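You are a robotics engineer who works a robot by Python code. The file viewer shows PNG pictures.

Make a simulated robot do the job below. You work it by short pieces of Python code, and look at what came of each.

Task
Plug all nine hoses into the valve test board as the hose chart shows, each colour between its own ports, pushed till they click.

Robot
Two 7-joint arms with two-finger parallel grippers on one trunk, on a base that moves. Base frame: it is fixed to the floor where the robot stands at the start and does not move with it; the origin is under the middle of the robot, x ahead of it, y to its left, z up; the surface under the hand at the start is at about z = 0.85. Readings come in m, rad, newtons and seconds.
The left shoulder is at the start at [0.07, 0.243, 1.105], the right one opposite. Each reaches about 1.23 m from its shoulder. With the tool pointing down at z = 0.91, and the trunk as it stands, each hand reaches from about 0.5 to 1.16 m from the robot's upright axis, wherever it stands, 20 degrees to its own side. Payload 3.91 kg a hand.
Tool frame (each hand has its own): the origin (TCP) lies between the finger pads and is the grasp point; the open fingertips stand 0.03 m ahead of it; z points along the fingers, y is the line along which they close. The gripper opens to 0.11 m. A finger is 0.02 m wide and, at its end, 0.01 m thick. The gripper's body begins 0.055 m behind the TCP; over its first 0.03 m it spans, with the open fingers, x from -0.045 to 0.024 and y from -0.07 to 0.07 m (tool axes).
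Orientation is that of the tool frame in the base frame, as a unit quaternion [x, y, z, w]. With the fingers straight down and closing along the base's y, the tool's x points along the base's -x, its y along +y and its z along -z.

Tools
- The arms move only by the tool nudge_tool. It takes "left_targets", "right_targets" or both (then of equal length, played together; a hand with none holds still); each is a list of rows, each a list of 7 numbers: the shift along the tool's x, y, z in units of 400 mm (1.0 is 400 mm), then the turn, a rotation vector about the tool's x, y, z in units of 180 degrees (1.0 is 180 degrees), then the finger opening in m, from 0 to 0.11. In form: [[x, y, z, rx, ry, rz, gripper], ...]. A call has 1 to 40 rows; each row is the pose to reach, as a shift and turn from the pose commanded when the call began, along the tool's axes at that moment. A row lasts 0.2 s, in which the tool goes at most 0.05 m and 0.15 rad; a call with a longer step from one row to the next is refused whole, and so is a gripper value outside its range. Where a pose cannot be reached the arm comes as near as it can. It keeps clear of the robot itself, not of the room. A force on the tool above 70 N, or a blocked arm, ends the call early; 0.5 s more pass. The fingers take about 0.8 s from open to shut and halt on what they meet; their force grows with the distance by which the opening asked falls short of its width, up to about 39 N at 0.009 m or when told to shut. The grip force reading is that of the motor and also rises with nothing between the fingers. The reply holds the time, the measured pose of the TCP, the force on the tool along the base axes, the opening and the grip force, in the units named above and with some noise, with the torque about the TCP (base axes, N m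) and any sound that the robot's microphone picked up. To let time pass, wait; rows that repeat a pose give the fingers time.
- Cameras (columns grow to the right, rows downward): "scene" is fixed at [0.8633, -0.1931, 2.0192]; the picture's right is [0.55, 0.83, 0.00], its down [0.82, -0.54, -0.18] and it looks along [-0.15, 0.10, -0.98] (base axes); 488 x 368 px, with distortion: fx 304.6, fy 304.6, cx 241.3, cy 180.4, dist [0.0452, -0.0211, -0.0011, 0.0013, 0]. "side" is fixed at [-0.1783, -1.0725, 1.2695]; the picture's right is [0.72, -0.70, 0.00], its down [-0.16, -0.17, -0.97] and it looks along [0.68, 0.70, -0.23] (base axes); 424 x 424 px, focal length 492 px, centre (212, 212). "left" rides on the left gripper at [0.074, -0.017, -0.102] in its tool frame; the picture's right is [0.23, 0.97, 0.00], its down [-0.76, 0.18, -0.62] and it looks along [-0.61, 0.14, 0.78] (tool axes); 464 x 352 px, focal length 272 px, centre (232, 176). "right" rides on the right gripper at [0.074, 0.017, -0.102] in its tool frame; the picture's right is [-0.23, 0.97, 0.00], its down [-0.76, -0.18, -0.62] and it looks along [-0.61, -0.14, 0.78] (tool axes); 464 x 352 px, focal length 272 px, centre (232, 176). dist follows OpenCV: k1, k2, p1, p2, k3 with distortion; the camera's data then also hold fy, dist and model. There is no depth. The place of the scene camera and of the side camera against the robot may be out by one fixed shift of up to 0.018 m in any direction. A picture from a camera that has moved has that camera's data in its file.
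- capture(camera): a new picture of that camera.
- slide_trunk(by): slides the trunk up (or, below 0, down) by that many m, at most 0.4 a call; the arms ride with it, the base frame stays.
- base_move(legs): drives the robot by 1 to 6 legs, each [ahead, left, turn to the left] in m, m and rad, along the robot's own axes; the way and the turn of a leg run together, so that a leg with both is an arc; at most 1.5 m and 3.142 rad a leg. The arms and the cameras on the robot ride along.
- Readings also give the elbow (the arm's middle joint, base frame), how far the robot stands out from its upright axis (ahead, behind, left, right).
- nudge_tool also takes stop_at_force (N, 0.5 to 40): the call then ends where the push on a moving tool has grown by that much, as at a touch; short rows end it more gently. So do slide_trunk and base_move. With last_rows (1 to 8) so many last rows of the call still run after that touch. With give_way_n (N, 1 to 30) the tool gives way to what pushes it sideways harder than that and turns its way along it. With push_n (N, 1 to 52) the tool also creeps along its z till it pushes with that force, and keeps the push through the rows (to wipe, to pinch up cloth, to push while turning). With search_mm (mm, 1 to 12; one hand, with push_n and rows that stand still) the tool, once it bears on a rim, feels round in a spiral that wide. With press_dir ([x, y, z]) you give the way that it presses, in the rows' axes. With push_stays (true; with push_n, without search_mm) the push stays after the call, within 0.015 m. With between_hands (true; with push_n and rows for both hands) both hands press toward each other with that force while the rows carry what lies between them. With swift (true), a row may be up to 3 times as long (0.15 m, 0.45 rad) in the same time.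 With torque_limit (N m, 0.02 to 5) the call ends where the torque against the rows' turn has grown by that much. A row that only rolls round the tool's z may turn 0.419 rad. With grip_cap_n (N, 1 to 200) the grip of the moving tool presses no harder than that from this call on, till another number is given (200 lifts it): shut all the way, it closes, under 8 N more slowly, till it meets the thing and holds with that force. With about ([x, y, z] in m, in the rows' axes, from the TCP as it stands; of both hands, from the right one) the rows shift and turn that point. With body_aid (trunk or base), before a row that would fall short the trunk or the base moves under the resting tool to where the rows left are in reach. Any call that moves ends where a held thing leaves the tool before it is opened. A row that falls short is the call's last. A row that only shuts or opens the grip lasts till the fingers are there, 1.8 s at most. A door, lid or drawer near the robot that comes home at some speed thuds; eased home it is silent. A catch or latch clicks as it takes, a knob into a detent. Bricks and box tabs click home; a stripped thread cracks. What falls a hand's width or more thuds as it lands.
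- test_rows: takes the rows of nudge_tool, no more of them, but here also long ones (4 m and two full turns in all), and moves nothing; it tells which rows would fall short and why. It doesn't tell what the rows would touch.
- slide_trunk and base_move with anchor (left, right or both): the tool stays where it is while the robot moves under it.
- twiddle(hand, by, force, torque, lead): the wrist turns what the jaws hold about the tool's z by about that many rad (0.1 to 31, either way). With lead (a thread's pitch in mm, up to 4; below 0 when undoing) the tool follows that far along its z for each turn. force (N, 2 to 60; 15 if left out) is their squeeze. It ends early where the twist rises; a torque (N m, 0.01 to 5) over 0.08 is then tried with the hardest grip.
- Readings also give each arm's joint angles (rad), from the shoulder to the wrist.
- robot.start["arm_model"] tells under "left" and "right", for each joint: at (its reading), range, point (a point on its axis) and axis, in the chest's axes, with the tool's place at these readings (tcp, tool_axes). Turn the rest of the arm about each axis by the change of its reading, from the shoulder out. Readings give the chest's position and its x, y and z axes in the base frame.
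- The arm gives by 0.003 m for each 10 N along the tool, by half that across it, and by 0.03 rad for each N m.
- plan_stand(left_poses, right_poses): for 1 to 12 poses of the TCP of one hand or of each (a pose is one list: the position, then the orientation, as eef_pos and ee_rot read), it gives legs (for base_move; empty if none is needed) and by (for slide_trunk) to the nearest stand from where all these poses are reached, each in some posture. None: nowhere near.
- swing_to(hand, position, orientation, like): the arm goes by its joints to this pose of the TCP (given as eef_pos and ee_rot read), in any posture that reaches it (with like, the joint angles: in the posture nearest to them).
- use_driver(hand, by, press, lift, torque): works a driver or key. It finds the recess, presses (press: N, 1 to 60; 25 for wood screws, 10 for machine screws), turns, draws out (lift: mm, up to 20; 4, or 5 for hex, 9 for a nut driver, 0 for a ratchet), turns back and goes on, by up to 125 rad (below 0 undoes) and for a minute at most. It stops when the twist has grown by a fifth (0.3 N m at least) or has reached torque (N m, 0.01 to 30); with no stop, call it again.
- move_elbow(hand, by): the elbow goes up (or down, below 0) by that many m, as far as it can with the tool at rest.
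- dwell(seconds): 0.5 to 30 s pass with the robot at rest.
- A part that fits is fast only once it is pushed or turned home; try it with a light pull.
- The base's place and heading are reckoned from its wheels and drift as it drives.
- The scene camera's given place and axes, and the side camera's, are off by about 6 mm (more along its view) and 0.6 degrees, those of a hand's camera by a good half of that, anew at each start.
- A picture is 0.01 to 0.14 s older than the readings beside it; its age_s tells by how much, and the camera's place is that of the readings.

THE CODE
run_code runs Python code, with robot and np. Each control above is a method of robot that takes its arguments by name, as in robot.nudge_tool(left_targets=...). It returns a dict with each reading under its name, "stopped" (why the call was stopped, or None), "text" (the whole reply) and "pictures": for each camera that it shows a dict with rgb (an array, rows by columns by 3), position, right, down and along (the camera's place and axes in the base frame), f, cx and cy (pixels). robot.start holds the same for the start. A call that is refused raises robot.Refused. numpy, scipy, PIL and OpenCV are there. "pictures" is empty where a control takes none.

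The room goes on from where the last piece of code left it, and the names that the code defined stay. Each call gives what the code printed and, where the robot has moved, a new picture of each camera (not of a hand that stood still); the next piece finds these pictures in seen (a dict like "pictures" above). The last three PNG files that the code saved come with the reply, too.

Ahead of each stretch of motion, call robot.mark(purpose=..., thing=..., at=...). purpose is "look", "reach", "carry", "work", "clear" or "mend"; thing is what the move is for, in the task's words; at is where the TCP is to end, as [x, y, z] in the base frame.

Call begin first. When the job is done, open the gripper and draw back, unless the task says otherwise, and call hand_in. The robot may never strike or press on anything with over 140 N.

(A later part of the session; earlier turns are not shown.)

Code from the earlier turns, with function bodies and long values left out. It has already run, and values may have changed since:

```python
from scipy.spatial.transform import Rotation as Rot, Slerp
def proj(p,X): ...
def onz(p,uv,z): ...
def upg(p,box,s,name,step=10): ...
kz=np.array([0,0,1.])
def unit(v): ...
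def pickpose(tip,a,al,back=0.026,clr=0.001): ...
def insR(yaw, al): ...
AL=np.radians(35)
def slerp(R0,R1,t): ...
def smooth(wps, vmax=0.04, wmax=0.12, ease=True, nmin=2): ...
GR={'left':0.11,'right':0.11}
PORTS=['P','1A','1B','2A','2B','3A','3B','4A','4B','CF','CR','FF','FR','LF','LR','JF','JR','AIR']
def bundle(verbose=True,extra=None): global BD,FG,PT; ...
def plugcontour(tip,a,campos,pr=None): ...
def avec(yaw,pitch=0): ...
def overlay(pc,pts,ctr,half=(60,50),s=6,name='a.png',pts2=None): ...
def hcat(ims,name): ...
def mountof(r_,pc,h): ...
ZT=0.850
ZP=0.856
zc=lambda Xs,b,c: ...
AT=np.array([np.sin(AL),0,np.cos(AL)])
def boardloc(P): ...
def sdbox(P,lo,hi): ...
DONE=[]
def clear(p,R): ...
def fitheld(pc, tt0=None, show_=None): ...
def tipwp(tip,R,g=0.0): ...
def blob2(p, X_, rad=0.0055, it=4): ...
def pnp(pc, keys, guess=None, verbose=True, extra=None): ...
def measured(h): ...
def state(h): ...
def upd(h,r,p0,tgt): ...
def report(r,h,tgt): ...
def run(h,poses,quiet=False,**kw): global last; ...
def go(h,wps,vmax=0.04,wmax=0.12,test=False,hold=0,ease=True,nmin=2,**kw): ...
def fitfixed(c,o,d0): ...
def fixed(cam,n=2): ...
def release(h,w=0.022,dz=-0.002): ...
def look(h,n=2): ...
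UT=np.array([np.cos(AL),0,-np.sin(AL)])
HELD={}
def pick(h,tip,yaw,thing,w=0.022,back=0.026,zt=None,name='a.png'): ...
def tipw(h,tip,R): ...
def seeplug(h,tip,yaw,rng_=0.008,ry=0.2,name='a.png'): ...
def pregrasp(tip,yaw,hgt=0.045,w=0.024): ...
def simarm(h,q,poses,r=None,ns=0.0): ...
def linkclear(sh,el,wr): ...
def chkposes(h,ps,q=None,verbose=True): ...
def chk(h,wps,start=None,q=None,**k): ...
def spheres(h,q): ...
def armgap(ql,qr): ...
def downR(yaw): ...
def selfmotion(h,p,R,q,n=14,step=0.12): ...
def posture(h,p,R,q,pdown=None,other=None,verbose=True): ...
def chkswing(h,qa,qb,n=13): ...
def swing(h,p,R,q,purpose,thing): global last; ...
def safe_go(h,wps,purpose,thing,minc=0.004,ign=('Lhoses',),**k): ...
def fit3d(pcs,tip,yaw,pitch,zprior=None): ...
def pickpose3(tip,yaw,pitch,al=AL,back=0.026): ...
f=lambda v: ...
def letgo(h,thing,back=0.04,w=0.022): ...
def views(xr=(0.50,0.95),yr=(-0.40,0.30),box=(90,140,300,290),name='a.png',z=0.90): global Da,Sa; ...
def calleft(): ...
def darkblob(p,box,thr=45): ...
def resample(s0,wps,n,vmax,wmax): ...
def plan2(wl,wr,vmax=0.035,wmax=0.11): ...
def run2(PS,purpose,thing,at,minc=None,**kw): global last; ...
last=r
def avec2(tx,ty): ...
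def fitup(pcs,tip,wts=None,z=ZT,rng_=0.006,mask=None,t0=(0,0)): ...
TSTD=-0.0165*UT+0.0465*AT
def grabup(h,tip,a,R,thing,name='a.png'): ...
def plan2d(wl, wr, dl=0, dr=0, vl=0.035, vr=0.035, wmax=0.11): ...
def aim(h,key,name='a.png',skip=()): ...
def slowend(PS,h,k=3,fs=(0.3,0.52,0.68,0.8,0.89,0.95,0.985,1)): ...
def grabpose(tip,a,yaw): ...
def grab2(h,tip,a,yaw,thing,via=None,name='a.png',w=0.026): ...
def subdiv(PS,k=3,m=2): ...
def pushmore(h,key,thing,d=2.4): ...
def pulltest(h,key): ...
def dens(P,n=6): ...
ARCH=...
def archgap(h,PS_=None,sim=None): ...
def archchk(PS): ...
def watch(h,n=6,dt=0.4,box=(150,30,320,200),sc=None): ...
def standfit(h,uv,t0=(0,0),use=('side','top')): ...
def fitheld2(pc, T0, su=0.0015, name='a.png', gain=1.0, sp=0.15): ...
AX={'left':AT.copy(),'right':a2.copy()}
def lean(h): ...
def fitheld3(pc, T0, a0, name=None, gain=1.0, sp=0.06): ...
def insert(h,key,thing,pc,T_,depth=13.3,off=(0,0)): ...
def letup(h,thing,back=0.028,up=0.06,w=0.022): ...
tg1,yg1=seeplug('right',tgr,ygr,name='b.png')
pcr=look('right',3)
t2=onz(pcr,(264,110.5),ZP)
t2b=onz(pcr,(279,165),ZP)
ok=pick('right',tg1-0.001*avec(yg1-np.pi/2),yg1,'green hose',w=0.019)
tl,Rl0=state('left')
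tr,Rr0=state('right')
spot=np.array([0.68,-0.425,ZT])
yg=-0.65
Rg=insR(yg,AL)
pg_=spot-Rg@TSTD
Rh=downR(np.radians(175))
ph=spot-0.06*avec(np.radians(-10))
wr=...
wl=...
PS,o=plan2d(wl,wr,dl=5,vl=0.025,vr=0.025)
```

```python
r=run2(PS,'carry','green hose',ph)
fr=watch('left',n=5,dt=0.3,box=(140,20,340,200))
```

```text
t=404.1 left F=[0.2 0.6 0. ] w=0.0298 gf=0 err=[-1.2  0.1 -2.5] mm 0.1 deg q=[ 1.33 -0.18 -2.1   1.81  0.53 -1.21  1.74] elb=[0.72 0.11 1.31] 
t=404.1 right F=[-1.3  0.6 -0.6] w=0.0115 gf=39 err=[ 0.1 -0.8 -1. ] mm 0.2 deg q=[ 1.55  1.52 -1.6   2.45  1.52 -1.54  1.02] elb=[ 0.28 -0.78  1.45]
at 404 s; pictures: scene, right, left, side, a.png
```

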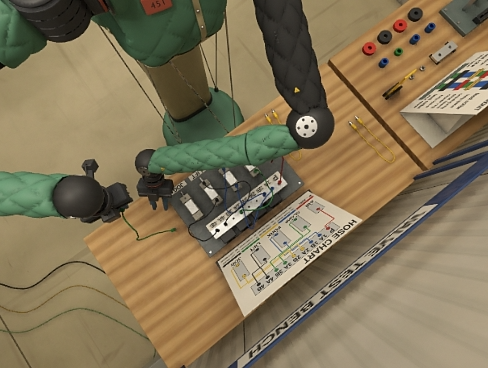

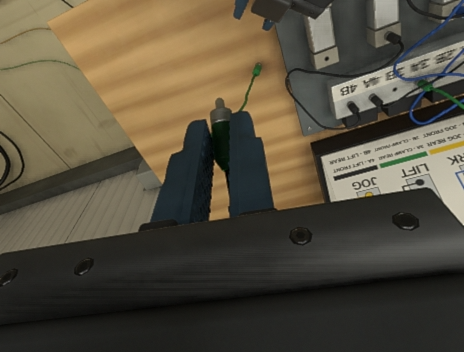

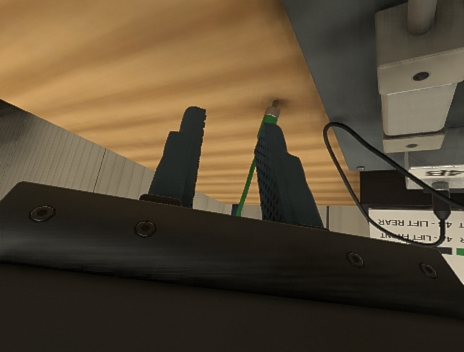

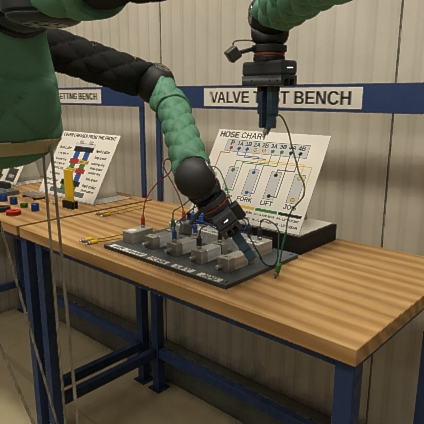

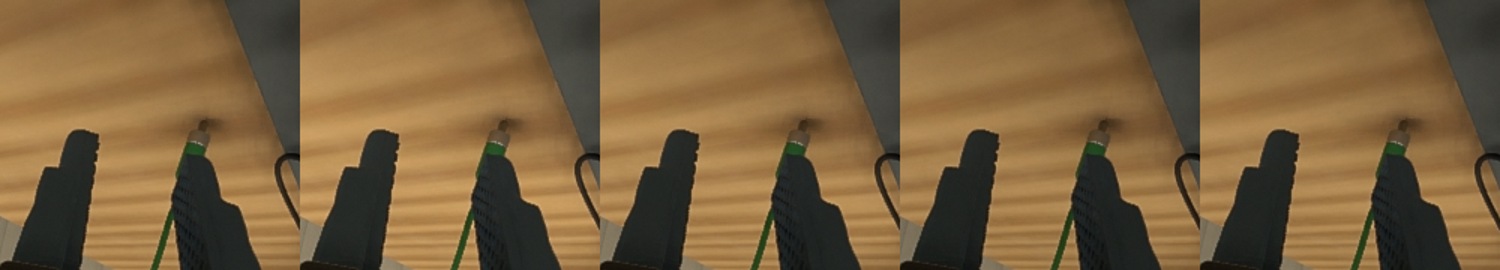

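```python
tp,a=standfit('left',(140+205/1.5,20+120/1.5),t0=(-0.1,0.2))
```

```text
[ 0.7044 -0.3865  0.85  ] [ 0.7052 -0.387   0.85  ] [-6.  15.9] 14.4 [ 0.8 -0.5 -0.3  2.9 -2.  -0.1  1.  -1.6]
at 404 s; pictures: t.png, a.png
```

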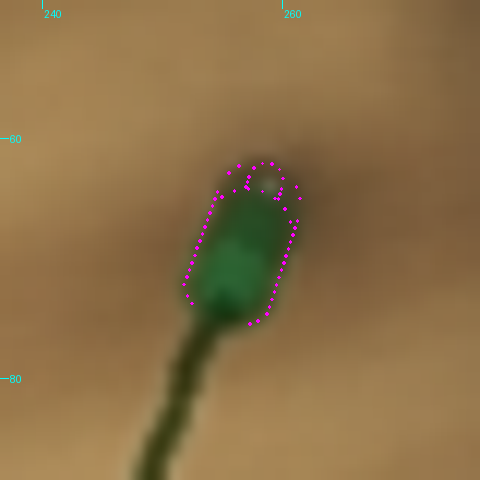

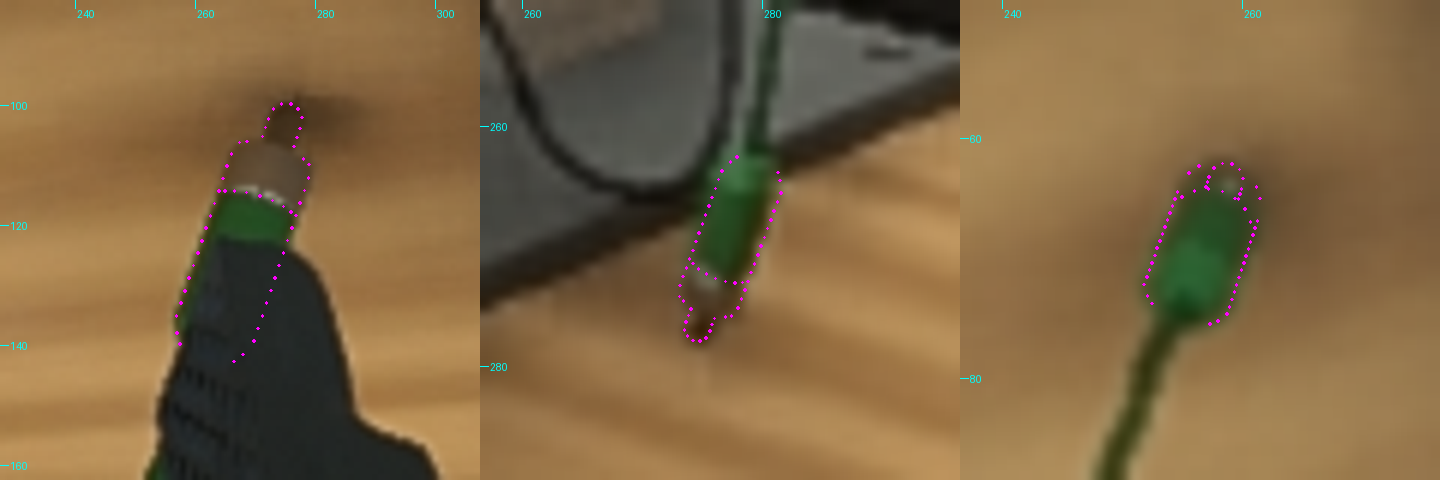

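```python
def grab3(h,tip,a,yaw,thing,al=np.radians(33.5),name='a.png',w=0.026,dry=False):
    R=Rot.from_rotvec(np.cross(-kz,a)).as_matrix()@insR(yaw,al);ax=R.T@a;T0=TSTD-0.026*AT+0.026*ax;p=tip-R@T0;t,Rr=state(h);h_=avec(yaw)
    wps=([(p-0.03*h_+0.008*kz,R,w)] if np.linalg.norm(t-p)>0.045 else [])+[(p,R,w)]
    S=(t,Rr,GR[h]);ps=smooth([S]+wps,vmax=0.014);o=chkposes(h,[S]+ps);print(archgap(h,ps,chkposes.sim),'gap %.3f'%armgap(*((chkposes.sim[-1][0],np.array(last['right_joint angles'])) if h=='left' else (np.array(last['left_joint angles']),chkposes.sim[-1][0]))))
    if dry or min(v for k,v in o.items() if k!='Lhoses')<0.004: print('NOT MOVED');return None
    robot.mark(purpose='reach',thing=thing,at=p.round(3).tolist());r=run(h,ps)
    pc=look(h,2);t2,a2,sc,cs,v=fitup([pc],tip,rng_=0.003,t0=(a[0],a[1]));d=R.T@(t2-0.026*a2-p)-(T0-0.026*ax)
    print('  before closing',t2.round(4),np.degrees(np.arcsin(a2[:2])).round(1),round(sc,1),'off u %.1f y %.1f'%(d@UT*1e3,d[1]*1e3))
    if abs(d@UT)>0.004 or abs(d[1])>0.004:
        overlay(pc,plugcontour(t2,a2,pc['position'])[0],proj(pc,t2-0.022*a2),(60,60),5,name);print('NOT CLOSED');return None
    r=run(h,[(p,R,0.0)]*5)
    pc=look(h,6);T_,aa,sc=fitheld3(pc,T0+(d@UT)*UT*0.5,ax,name,gain=1.8,sp=0.1);HELD[h]=T_;AX[h]=unit([aa[0],0,aa[2]])
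    print('  held',(T_*1e3).round(1),'lean %.1f'%np.degrees(lean(h)),aa.round(3),round(sc,1),'tip z %.4f'%(p+R@T_)[2])
    return pc
pcg=grab3('left',tp,a,yg,'green hose')
```

```text
left clear {'tipbench': 0.014} jmargin 0.13 j2 ikerr 0.0000 end [ 1.34 -0.27 -2.11  1.47  0.96 -1.13  1.34] elb [0.72 0.06 1.32] min elb z 1.31
{'red': (0.096, 0)} gap 0.074
t=406.5 left F=[ 0.7 -0.2  0.1] w=0.0259 gf=0 err=[ 0.1 -0.5 -0. ] mm 0.2 deg q=[ 1.26 -0.23 -2.03  1.48  0.88 -1.21  1.3 ] elb=[0.71 0.08 1.28] 
  before closing [ 0.7036 -0.3862  0.85  ] [-9.9 20.4] 7.5 off u -1.0 y -1.0
t=407.6 left F=[ 0.6  0.4 -0.3] w=0.0112 gf=39 err=[-0.3 -0.2 -0.2] mm 0.2 deg q=[ 1.26 -0.23 -2.03  1.48  0.88 -1.21  1.29] elb=[0.71 0.08 1.28] 
  held [14.4 -0.  46.4] lean 39.9 [0.641 0.001 0.768] 6.1 tip z 0.8508
at 408 s; pictures: scene, left, side, a.png
```

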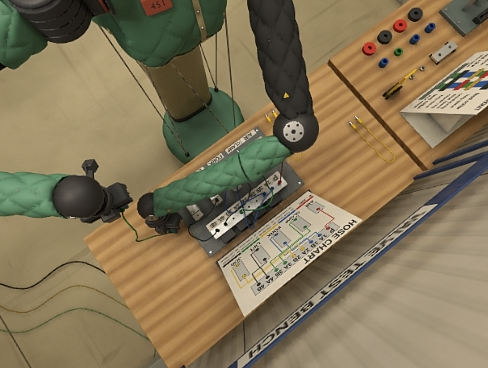

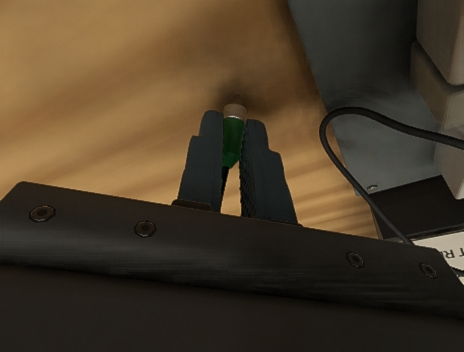

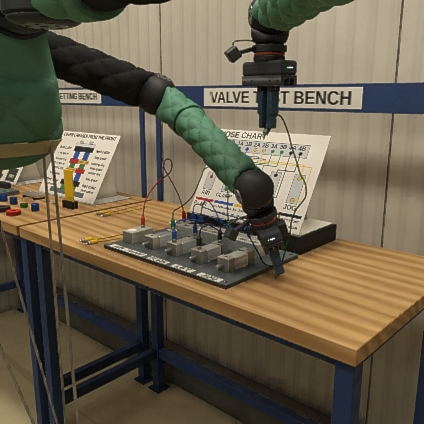

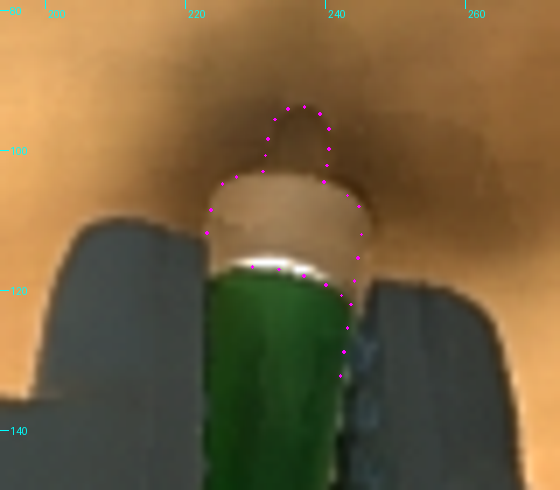

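```python
HELD['left']=np.array([14.2,0,46.9])*1e-3;AX['left']=np.array([np.sin(np.radians(38)),0,np.cos(np.radians(38))])
ARCH['green']=dens([(0.794,-0.144,0.935),(0.80,-0.135,1.01),(0.825,-0.095,1.07),(0.832,-0.055,1.075),(0.805,-0.02,1.02),(0.73,-0.01,0.98),(0.697,-0.0135,0.935)])
tl,Rl0=state('left');tip0=tl+Rl0@HELD['left'];tr,Rr0=state('right');port=PT['3B'];Rl=insR(-0.15,lean('left'));Rh2=downR(np.radians(200));print(tr-tip0)
tips=[tip0+[0,0,0.07],np.array([0.73,-0.34,1.015]),np.array([0.785,-0.22,1.03]),port+[0.006,-0.002,0.085],port+[0.006,0,0.04],port+[0,0,0.014]]
fr_=[0.1,0.5,0.9,1,1,1]
wl=[tipw('left',x,slerp(Rl0,Rl,f)) for x,f in zip(tips,fr_)]
offs=[(-0.075,-0.03,0.375),(-0.06,-0.04,0.36),(-0.05,-0.05,0.355),(-0.05,-0.055,0.355),(-0.05,-0.055,0.355),(-0.05,-0.055,0.36)]
wr=[(x+o_,slerp(Rr0,Rh2,f),0.0) for x,o_,f in zip(tips,offs,fr_)]
PS,o=plan2(wl,wr,vmax=0.03);print({a:round(float(b),3) for a,b in o.items() if b<0.06});archchk(PS)
print(np.round([np.linalg.norm(b[0]-(a[0]+a[1]@HELD['left'])) for a,b in zip(PS['left'],PS['right'])],3))
print({k:round(float(v),3) for k,v in clear(*tipw('left',port-0.009*kz,Rl)[:2]).items() if v<0.05})
```

```text
[-0.08281259 -0.02893443  0.39004155]
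left clear {'tipbench': 0.014} jmargin 0.18 j2 ikerr 0.0001 end [ 1.32  0.18 -2.01  1.87  0.49 -1.34  1.88] elb [0.74 0.29 1.31] min elb z 1.29
right clear {} jmargin 0.07 j4 ikerr 0.0002 end [ 1.58  1.01 -1.55  2.24  1.59 -1.59  0.88] elb [ 0.54 -0.69  1.46] min elb z 1.45
rows 18 gap 0.068
{'cyl': 0.057, 'plugLR': 0.056, 'plugFR': 0.059, 'plugLF': 0.051, 'plugFF': 0.055, 'tipbench': 0.014}
left arches {'red': (0.025, 16), 'green': (0.011, 16)}
right arches {'red': (0.287, 16), 'green': (0.226, 16)}
[0.399 0.396 0.392 0.388 0.383 0.378 0.37  0.365 0.364 0.363 0.362 0.361
 0.359 0.36  0.363 0.365 0.367 0.368]
{'plugLR': 0.036, 'plugFR': 0.039, 'plugLF': 0.028, 'plugFF': 0.034}
at 408 s; pictures: none, as the robot has not moved
```

```python
subdiv(PS,4,2)
r=run2(PS,'carry','green hose',wl[-1][0])
def aim2(h,key,name='a.png',skip=(),gain=1.4):
    pc=pnp(look(h,5),[k for k in PORTS if k not in DONE and k not in skip],verbose=False);t,Rr=pc['tool'];port=PT[key]
    res={k:round(float(np.abs(proj(pc,PT[k])-uv).max()),2) for k,uv in pc['ob'].items()}
    print('res',res,'shift',((t-state(h)[0])*1e3).round(1),'tip-port',((t+Rr@HELD[h]-port)*1e3).round(1))
    q=dict(pc,rgb=np.clip(pc['rgb'].astype(float)*gain,0,255).astype(np.uint8))
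    overlay(q,[port+0.006*avec(a) for a in np.arange(12)*np.pi/6]+[t+Rr@HELD[h]]+[PT[k] for k in pc['ob']],(232,95),(150,85),4,name);return pc
if r is not None and not r['stopped']:
    pc=aim2('left','3B');Lt=look('right',4);overlay(Lt,[PT[k] for k in('2A','2B','3A','3B')],proj(Lt,port),(60,45),8,'b.png')
```

```text
t=412.5 left F=[1. 0. 0.] w=0.0112 gf=39 err=[ 0.7  0.5 -0.7] mm 0.2 deg q=[ 1.33  0.17 -2.02  1.87  0.48 -1.35  1.89] elb=[0.74 0.3  1.31] 
t=412.5 right F=[-0.4 -0.3 -0.8] w=0.0115 gf=39 err=[ 1.1 -0.3  0.7] mm 0.3 deg q=[ 1.61  1.02 -1.57  2.25  1.6  -1.58  0.88] elb=[ 0.53 -0.69  1.47] 
res {'2A': 0.03, '2B': 0.09, '3B': 0.05} shift [-0.7  1.3  0. ] tip-port [-0.4  1.9 13.4]
at 412 s; pictures: scene, right, left, side, a.png, b.png
```

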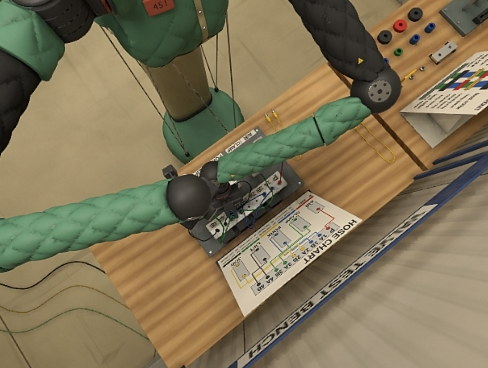

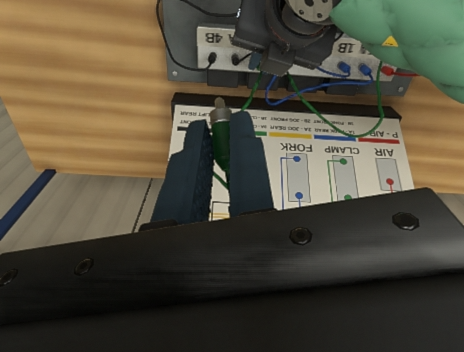

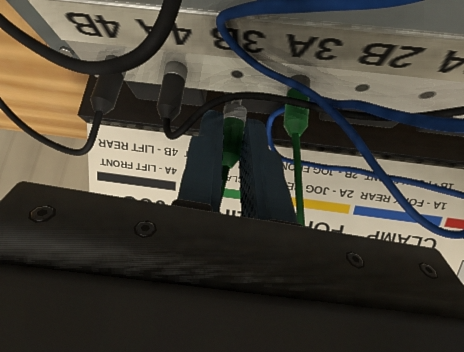

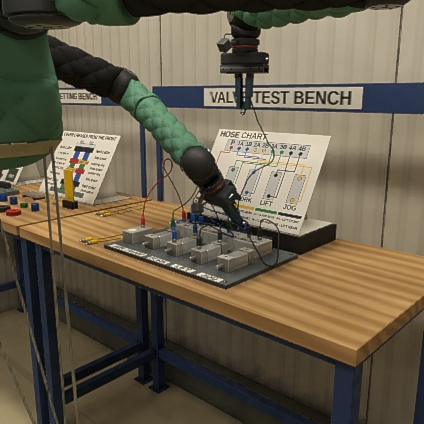

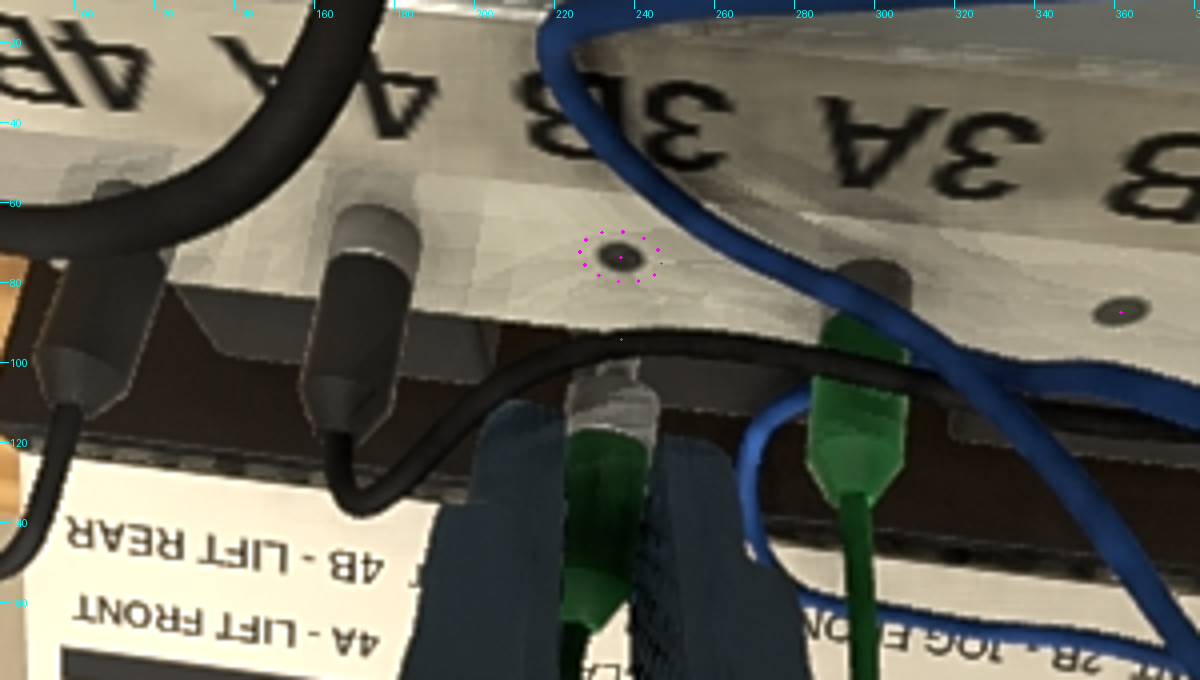

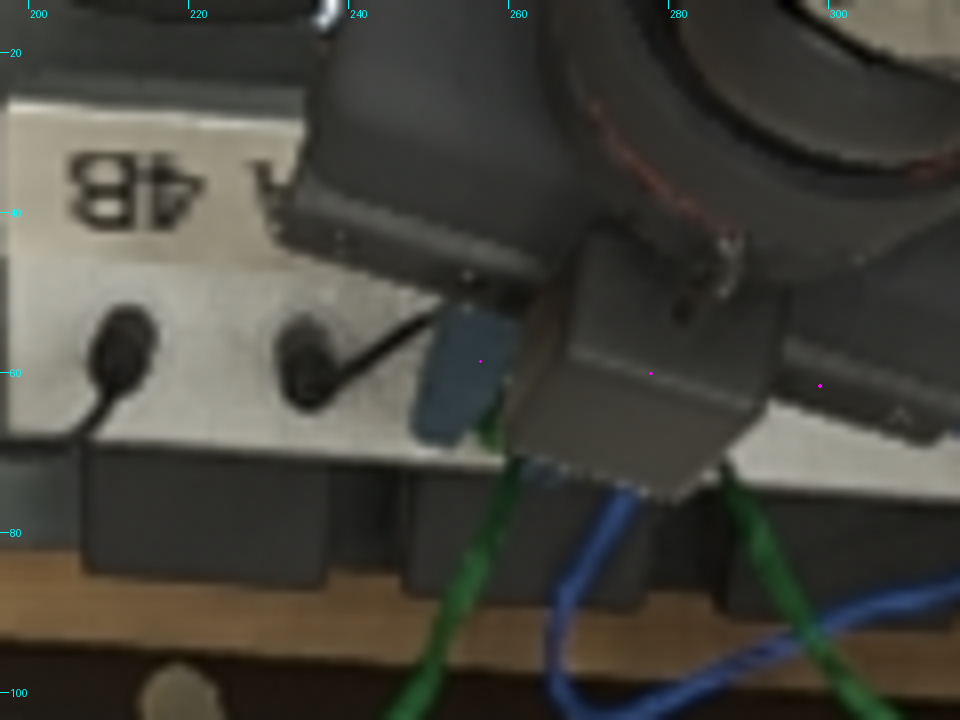

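```python
ok=insert('left','3B','green hose',pc,HELD['left'])
if ok:
    r=letup('left','green hose',back=0.03,up=0.055);views(box=(150,150,300,280));upg(look('left'),(0,0,464,240),3,'b.png',0)
```

```text
t=415.8 left F=[-2.2  0.8  9.9] w=0.0110 gf=39 err=[ 1.5 -0.6  2.8] mm 0.3 deg q=[ 1.3   0.16 -2.03  1.83  0.46 -1.32  1.9 ] elb=[0.74 0.29 1.29] ['heard: snap']
t=416.7 left F=[-1.3  0.5 -2.4] w=0.0110 gf=39 err=[ 1.8 -0.6 -2.2] mm 0.4 deg q=[ 1.3   0.17 -2.02  1.83  0.46 -1.32  1.89] elb=[0.73 0.29 1.29] 
holds
t=418.6 left F=[-0.5 -0.3  0.6] w=0.0220 gf=0 err=[ 2.4 -3.5 -1.1] mm 0.4 deg q=[ 1.35  0.18 -2.    1.96  0.5  -1.41  1.92] elb=[0.74 0.3  1.32]
at 419 s; pictures: scene, left, side, a.png, b.png
```

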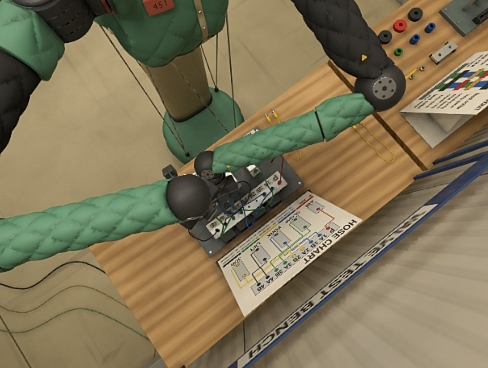

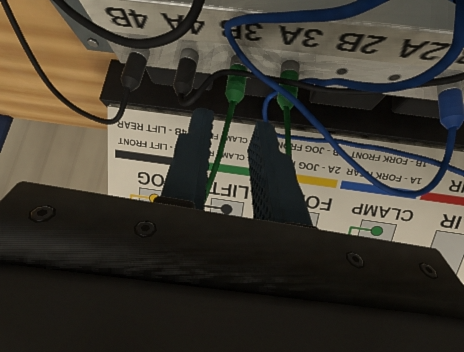

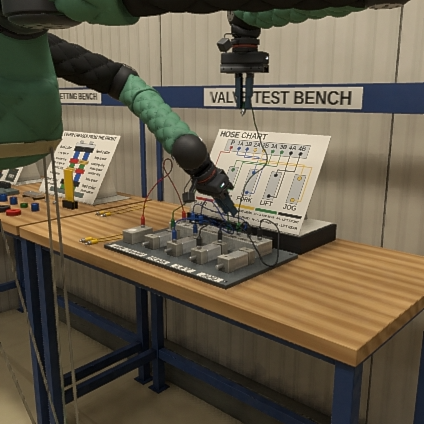

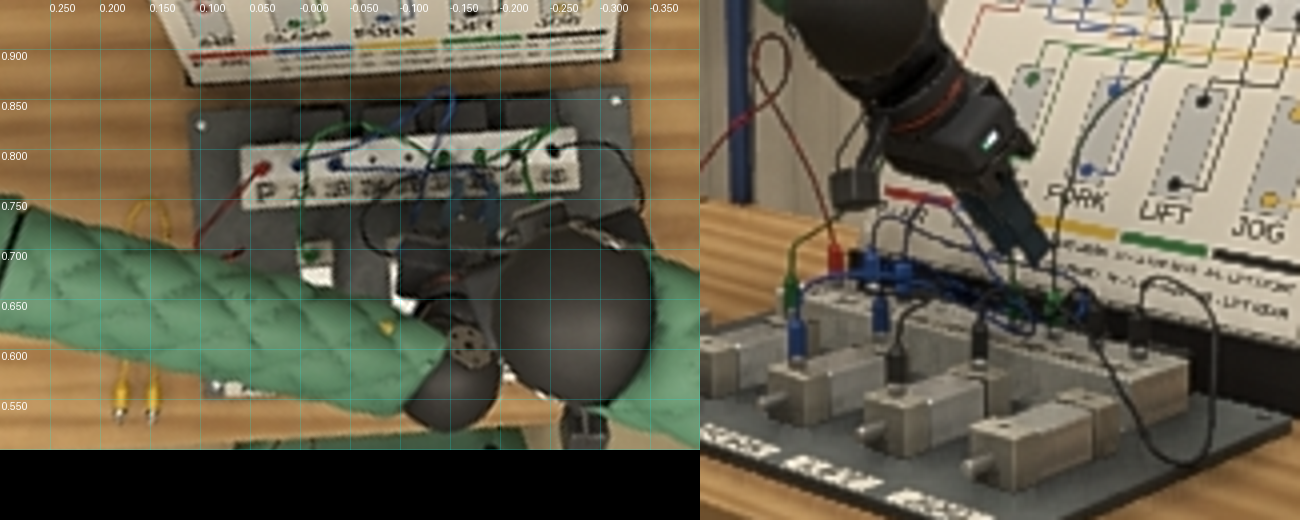

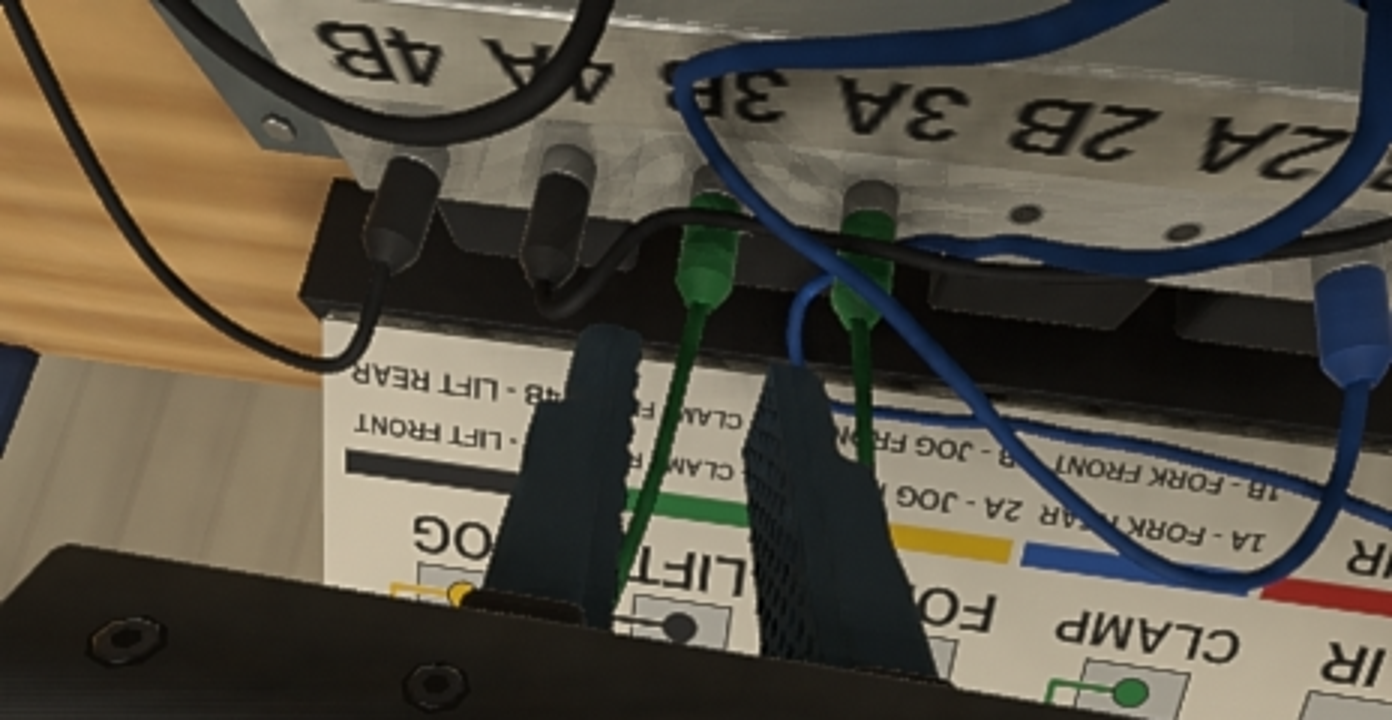

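```python
tl,Rl0=state('left');tr,Rr=state('right');port=PT['CF']
ty=np.array([0.516,0.194,ZP]);yy=np.radians(180);pg=pregrasp(ty,yy);Rv=downR(np.radians(178))
wl=[(tl+[-0.05,0.01,0.06],Rl0,0.024),(np.array([0.61,-0.08,1.045]),slerp(Rl0,Rv,0.6),0.024),(np.array([0.575,0.05,1.025]),Rv,0.024),(np.array([0.578,0.16,1.01]),slerp(Rv,pg[0][1],0.2),0.024)]+pg
Rf=insR(-0.15,AL)
wr=[(np.array([0.66,-0.20,1.13]),slerp(Rr,Rf,0.25),0.0),(np.array([0.615,-0.11,1.05]),slerp(Rr,Rf,0.55),0.0),tipw('right',port+[0,-0.005,0.055],slerp(Rr,Rf,0.9)),tipw('right',port+[0,0,0.014],Rf)]
PS,o=plan2d(wl,wr,dr=9,vl=0.03,vr=0.022);print({a:round(float(b),3) for a,b in o.items() if b<0.06});archchk(PS)
```

```text
left clear {} jmargin 0.13 j4 ikerr 0.0002 end [ 1.21  0.8  -2.    1.93  1.96 -1.45  1.02] elb [0.6 0.6 1.3] min elb z 1.30
right clear {} jmargin 0.03 j4 ikerr 0.0002 end [ 1.03  0.48 -1.93  2.31  0.27 -1.79  2.05] elb [ 0.64 -0.47  1.19] min elb z 1.19
rows 31 gap 0.093 at 1, end 0.094
{'air': 0.049, 'plugAIR': 0.05, 'tipbench': 0.045}
left arches {'red': (0.056, 24), 'green': (0.031, 0)}
right arches {'red': (0.068, 29), 'green': (0.074, 29)}
at 419 s; pictures: none, as the robot has not moved
```

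```python
wr=[(np.array([0.675,-0.20,1.13]),slerp(Rr,Rf,0.2),0.0),(np.array([0.63,-0.11,1.05]),slerp(Rr,Rf,0.48),0.0),tipw('right',port+[0.002,-0.005,0.055],slerp(Rr,Rf,0.85)),tipw('right',port+[0,0,0.014],Rf)]
PS,o=plan2d(wl,wr,dr=8,vl=0.03,vr=0.022)
if o['gap']>0.05:
    r=run2(PS,'carry','green hose',wr[-1][0])
    if r is not None and not r['stopped']:
        pc,T_=aim('right','CF');views(name='b.png')
```

```text
left clear {} jmargin 0.13 j4 ikerr 0.0002 end [ 1.21  0.8  -2.    1.93  1.96 -1.45  1.02] elb [0.6 0.6 1.3] min elb z 1.30
right clear {} jmargin 0.07 j4 ikerr 0.0002 end [ 1.03  0.48 -1.93  2.31  0.27 -1.79  2.06] elb [ 0.64 -0.47  1.19] min elb z 1.19
rows 30 gap 0.093 at 1, end 0.094
t=425.6 left F=[-0.2  0.4  0.1] w=0.0239 gf=0 err=[ 1.9 -1.  -0.6] mm 0.3 deg q=[ 1.21  0.79 -1.99  1.92  1.96 -1.45  1.02] elb=[0.59 0.6  1.3 ] 
t=425.6 right F=[-0.2  0.7  0.1] w=0.0114 gf=39 err=[ 1.6  0.1 -1.4] mm 0.3 deg q=[ 1.02  0.5  -1.92  2.3   0.25 -1.78  2.05] elb=[ 0.63 -0.47  1.19] 
res {'CF': 0.01, 'JR': 0.02} shift [0.1 0.8 1.1] held d [ 0.1 -0.3  0.1] [ 0.574 -0.     0.819] 7.8 tip-port [ 0.9  0.1 14.2]
at 426 s; pictures: scene, right, left, side, a.png, b.png
```

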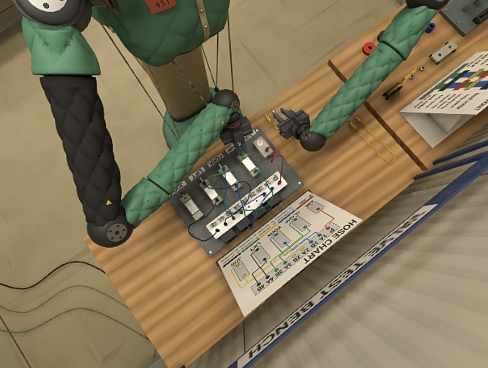

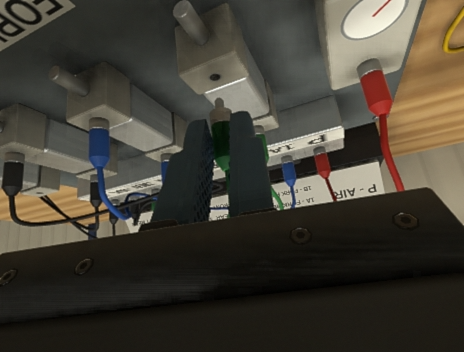

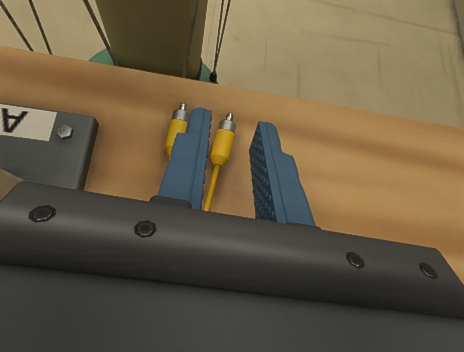

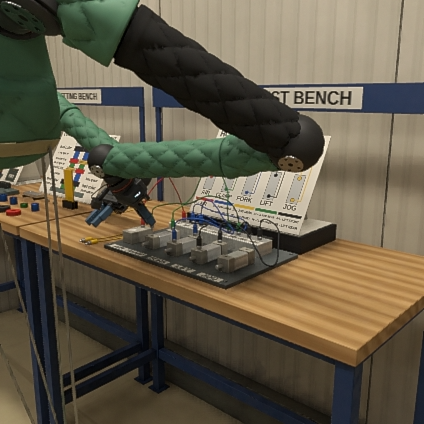

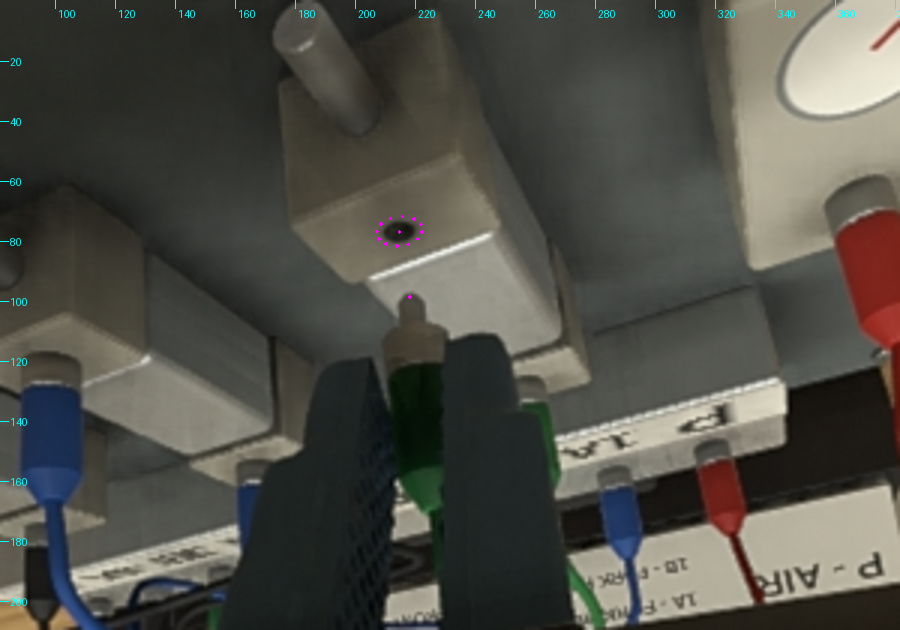

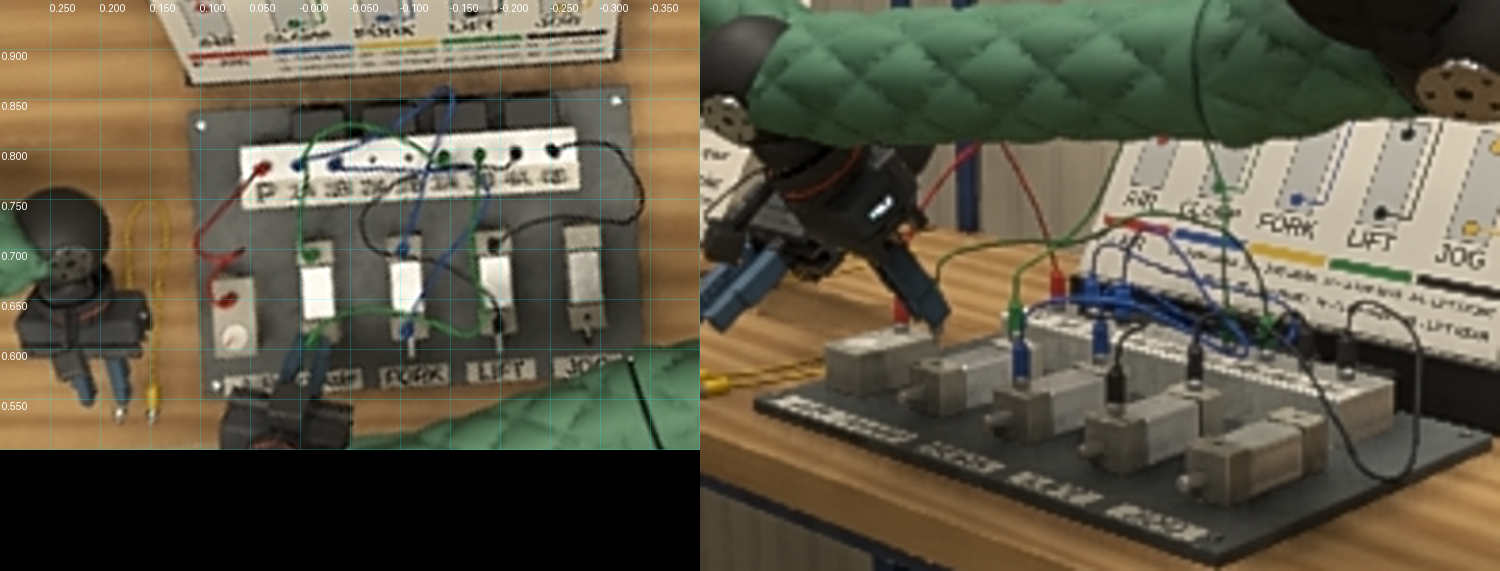

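```python
ok=insert('right','CF','green hose',pc,T_)
if ok: letgo('right','green hose',back=0.035);views()
ty1,yy1=seeplug('left',ty,yy,name='b.png')
pcl=look('left',3);t2=onz(pcl,(183,103),ZP);print('twin',t2,(t2-ty1)@avec(yy1+np.pi/2))
```

```text
t=429.1 right F=[-0.9 -6.6 11.1] w=0.0114 gf=38 err=[-0.2 -1.5  1.8] mm 0.5 deg q=[ 1.    0.49 -1.94  2.26  0.22 -1.76  2.05] elb=[ 0.62 -0.47  1.18] ['heard: snap']
t=430.0 right F=[-0.9 -3.7 -4. ] w=0.0114 gf=40 err=[ 0.3 -1.6 -3.4] mm 0.5 deg q=[ 1.    0.5  -1.94  2.26  0.23 -1.76  2.05] elb=[ 0.62 -0.47  1.17] 
holds
t=431.6 right F=[0.5 0.1 0.4] w=0.0216 gf=0 err=[-0.4  0.2 -1.1] mm 0.3 deg q=[ 1.    0.48 -1.93  2.33  0.24 -1.83  2.06] elb=[ 0.63 -0.47  1.17] 
plug [0.5121 0.1969 0.856 ] 173.2 7.7
twin [0.51160407 0.16008766 0.856     ] 0.03661951253861734
at 432 s; pictures: scene, right, side, a.png, b.png
```

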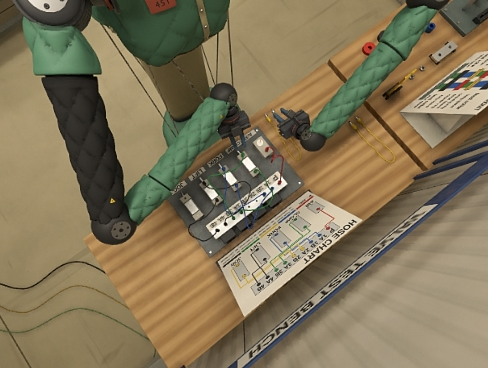

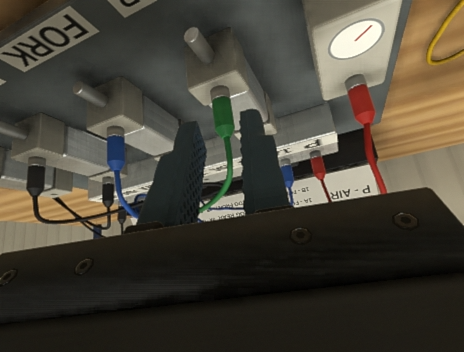

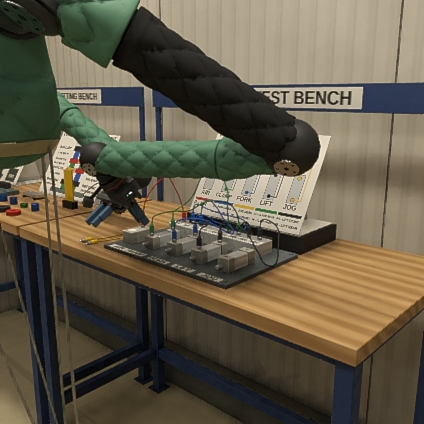

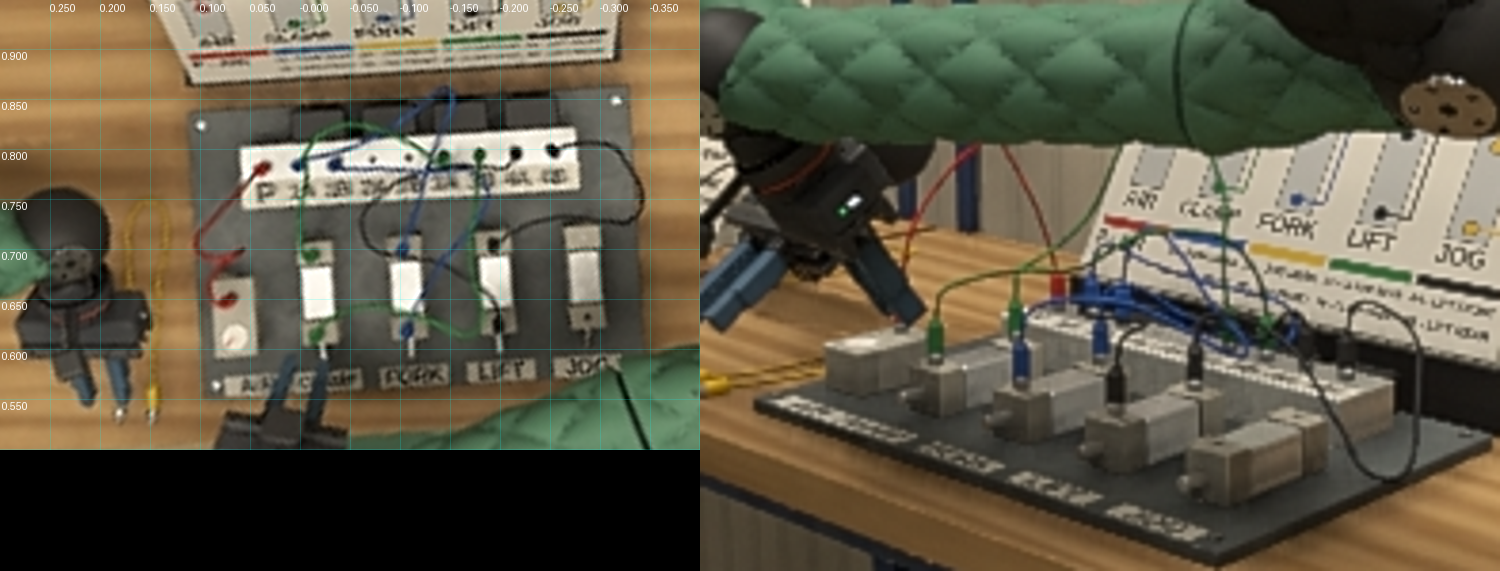

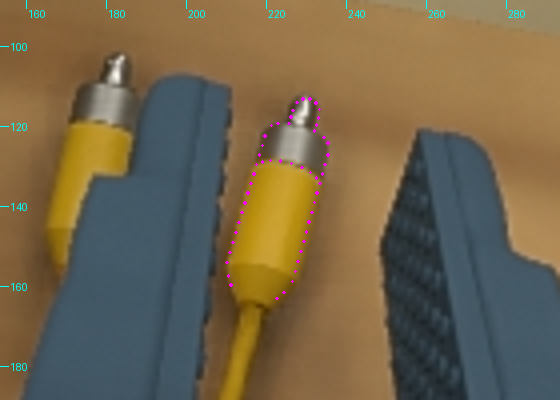

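```python
p,R=pickpose(ty1,avec(yy1),AL,clr=0);S=(*state('left'),GR['left']);ps=smooth([S,(p,R,0.022)],0.01);o=chkposes('left',[S]+ps)
g=armgap(chkposes.sim[-1][0],np.array(last['right_joint angles']));print(archgap('left',ps,chkposes.sim),g)
if g>0.04 and min(o[k] for k in('air','plate','plugAIR'))>0.008: ok=pick('left',ty1,yy1,'yellow hose');print(ok)
```

```text
left clear {'bench': 0.02, 'plate': 0.026, 'air': 0.024, 'tipbench': 0.0} jmargin 0.53 j3 ikerr 0.0001 end [ 1.16  0.73 -2.04  1.88  1.89 -1.46  0.96] elb [0.61 0.58 1.27] min elb z 1.27
{'red': (0.043, 4), 'green': (0.124, 4)} 0.09599226829523541
t=434.8 left F=[-0.6 -0.2  1.1] w=0.0221 gf=0 err=[-0.1 -0.9  5.3] mm 0.2 deg q=[ 1.16  0.73 -2.02  1.88  1.88 -1.46  0.97] elb=[0.6  0.57 1.27] ["stopped in row 14 (left hand): the force on the tool changed by as much as was asked; the commanded pose now lies on the row's line, as far along as the tool got"]
  touch at -0.0 mm
t=436.2 left F=[-0.3 -0.3 -0.1] w=0.0114 gf=39 err=[ 0.2 -1.5  0.6] mm 0.4 deg q=[ 1.16  0.73 -2.02  1.88  1.88 -1.46  0.97] elb=[0.6  0.57 1.27] 
  held [ 9.4  0.6 46.6] s=43.6 [0.574 0.014 0.819] 7.8
True
at 436 s; pictures: scene, left, side, a.png
```

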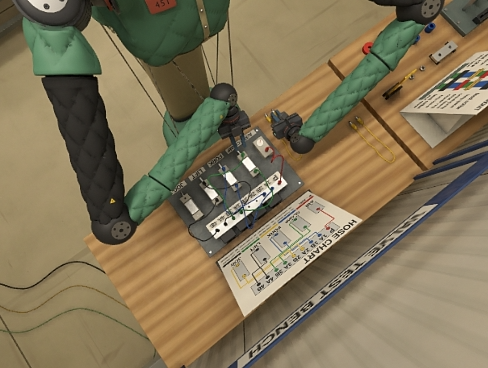

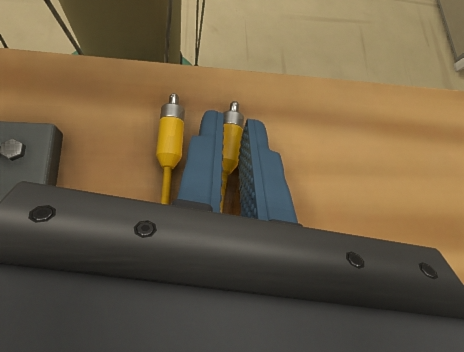

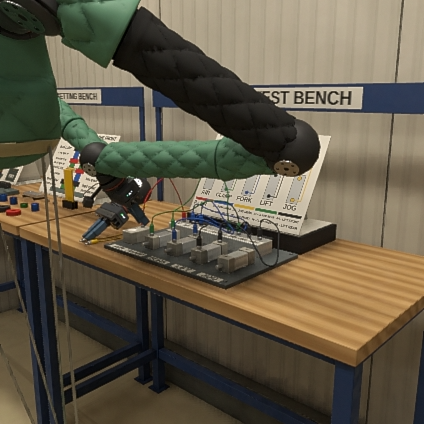

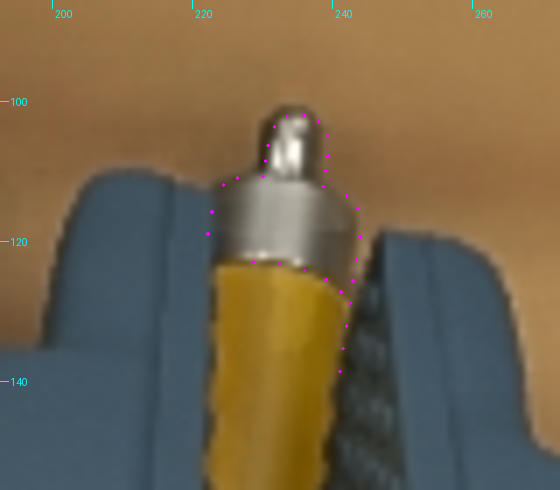

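```python
tl,Rl0=state('left');tr,Rr=state('right')
spot=np.array([0.695,0.29,ZT]);yg=0.45;Rg=insR(yg,AL);pg_=spot+[-0.035,-0.025,0]-Rg@TSTD
Rh=downR(np.radians(150));ph=spot-0.06*avec(np.radians(-35));ph[2]=1.243
wl=[(tl+0.03*kz,Rl0,0.0),(np.array([0.625,0.27,1.04]),slerp(Rl0,Rh,0.6),0.0),(ph+[0.004,0.0,-0.06],Rh,0.0),(ph+[0.002,0,-0.025],Rh,0.0),(ph,Rh,0.0)]
wr=[(np.array([0.56,0.03,0.985]),slerp(Rr,Rg,0.2),0.026),(np.array([0.555,0.12,0.98]),slerp(Rr,Rg,0.7),0.03),(pg_-0.075*avec(yg)+0.05*kz,Rg,0.03)]
PS,o=plan2d(wl,wr,dr=13,vl=0.025,vr=0.022);print({a:round(float(b),3) for a,b in o.items() if b<0.06})
slowend(PS,'left',k=2,fs=(0.25,0.43,0.57,0.68,0.77,0.85,0.91,0.96,1));archchk(PS)
if o['gap']>0.05:
    r=run2(PS,'carry','yellow hose',ph)
    fr=watch('right',n=5,dt=0.3,box=(120,10,320,190))
```

```text
left clear {'bench': 0.02, 'plate': 0.026, 'air': 0.024, 'tipbench': 0.0} jmargin 0.07 j4 ikerr 0.0002 end [ 1.73  1.32 -1.78  2.45  1.55 -1.5   0.6 ] elb [0.39 0.76 1.47] min elb z 1.27
right clear {} jmargin 0.16 j4 ikerr 0.0002 end [ 1.08  0.1  -1.96  2.05  0.32 -1.51  1.69] elb [ 0.69 -0.27  1.19] min elb z 1.18
rows 26 gap 0.077 at 2, end 0.171
{'bench': 0.02, 'plate': 0.026, 'air': 0.024, 'plugAIR': 0.033, 'tipbench': 0.0, 'Lhoses': 0.048}
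left arches {'red': (0.041, 1), 'green': (0.128, 0)}
right arches {'red': (0.07, 18), 'green': (0.093, 0)}
t=441.8 left F=[0.2 0.8 0.1] w=0.0113 gf=39 err=[ 1.4 -0.6 -2. ] mm 0.3 deg q=[ 1.71  1.32 -1.77  2.45  1.54 -1.51  0.61] elb=[0.39 0.75 1.47] 
t=441.8 right F=[-0.4 -0.2 -0.7] w=0.0297 gf=0 err=[1.6 0.4 1.2] mm 0.3 deg q=[ 1.08  0.11 -1.96  2.06  0.31 -1.52  1.69] elb=[ 0.69 -0.27  1.18]
at 442 s; pictures: scene, right, left, side, a.png
```

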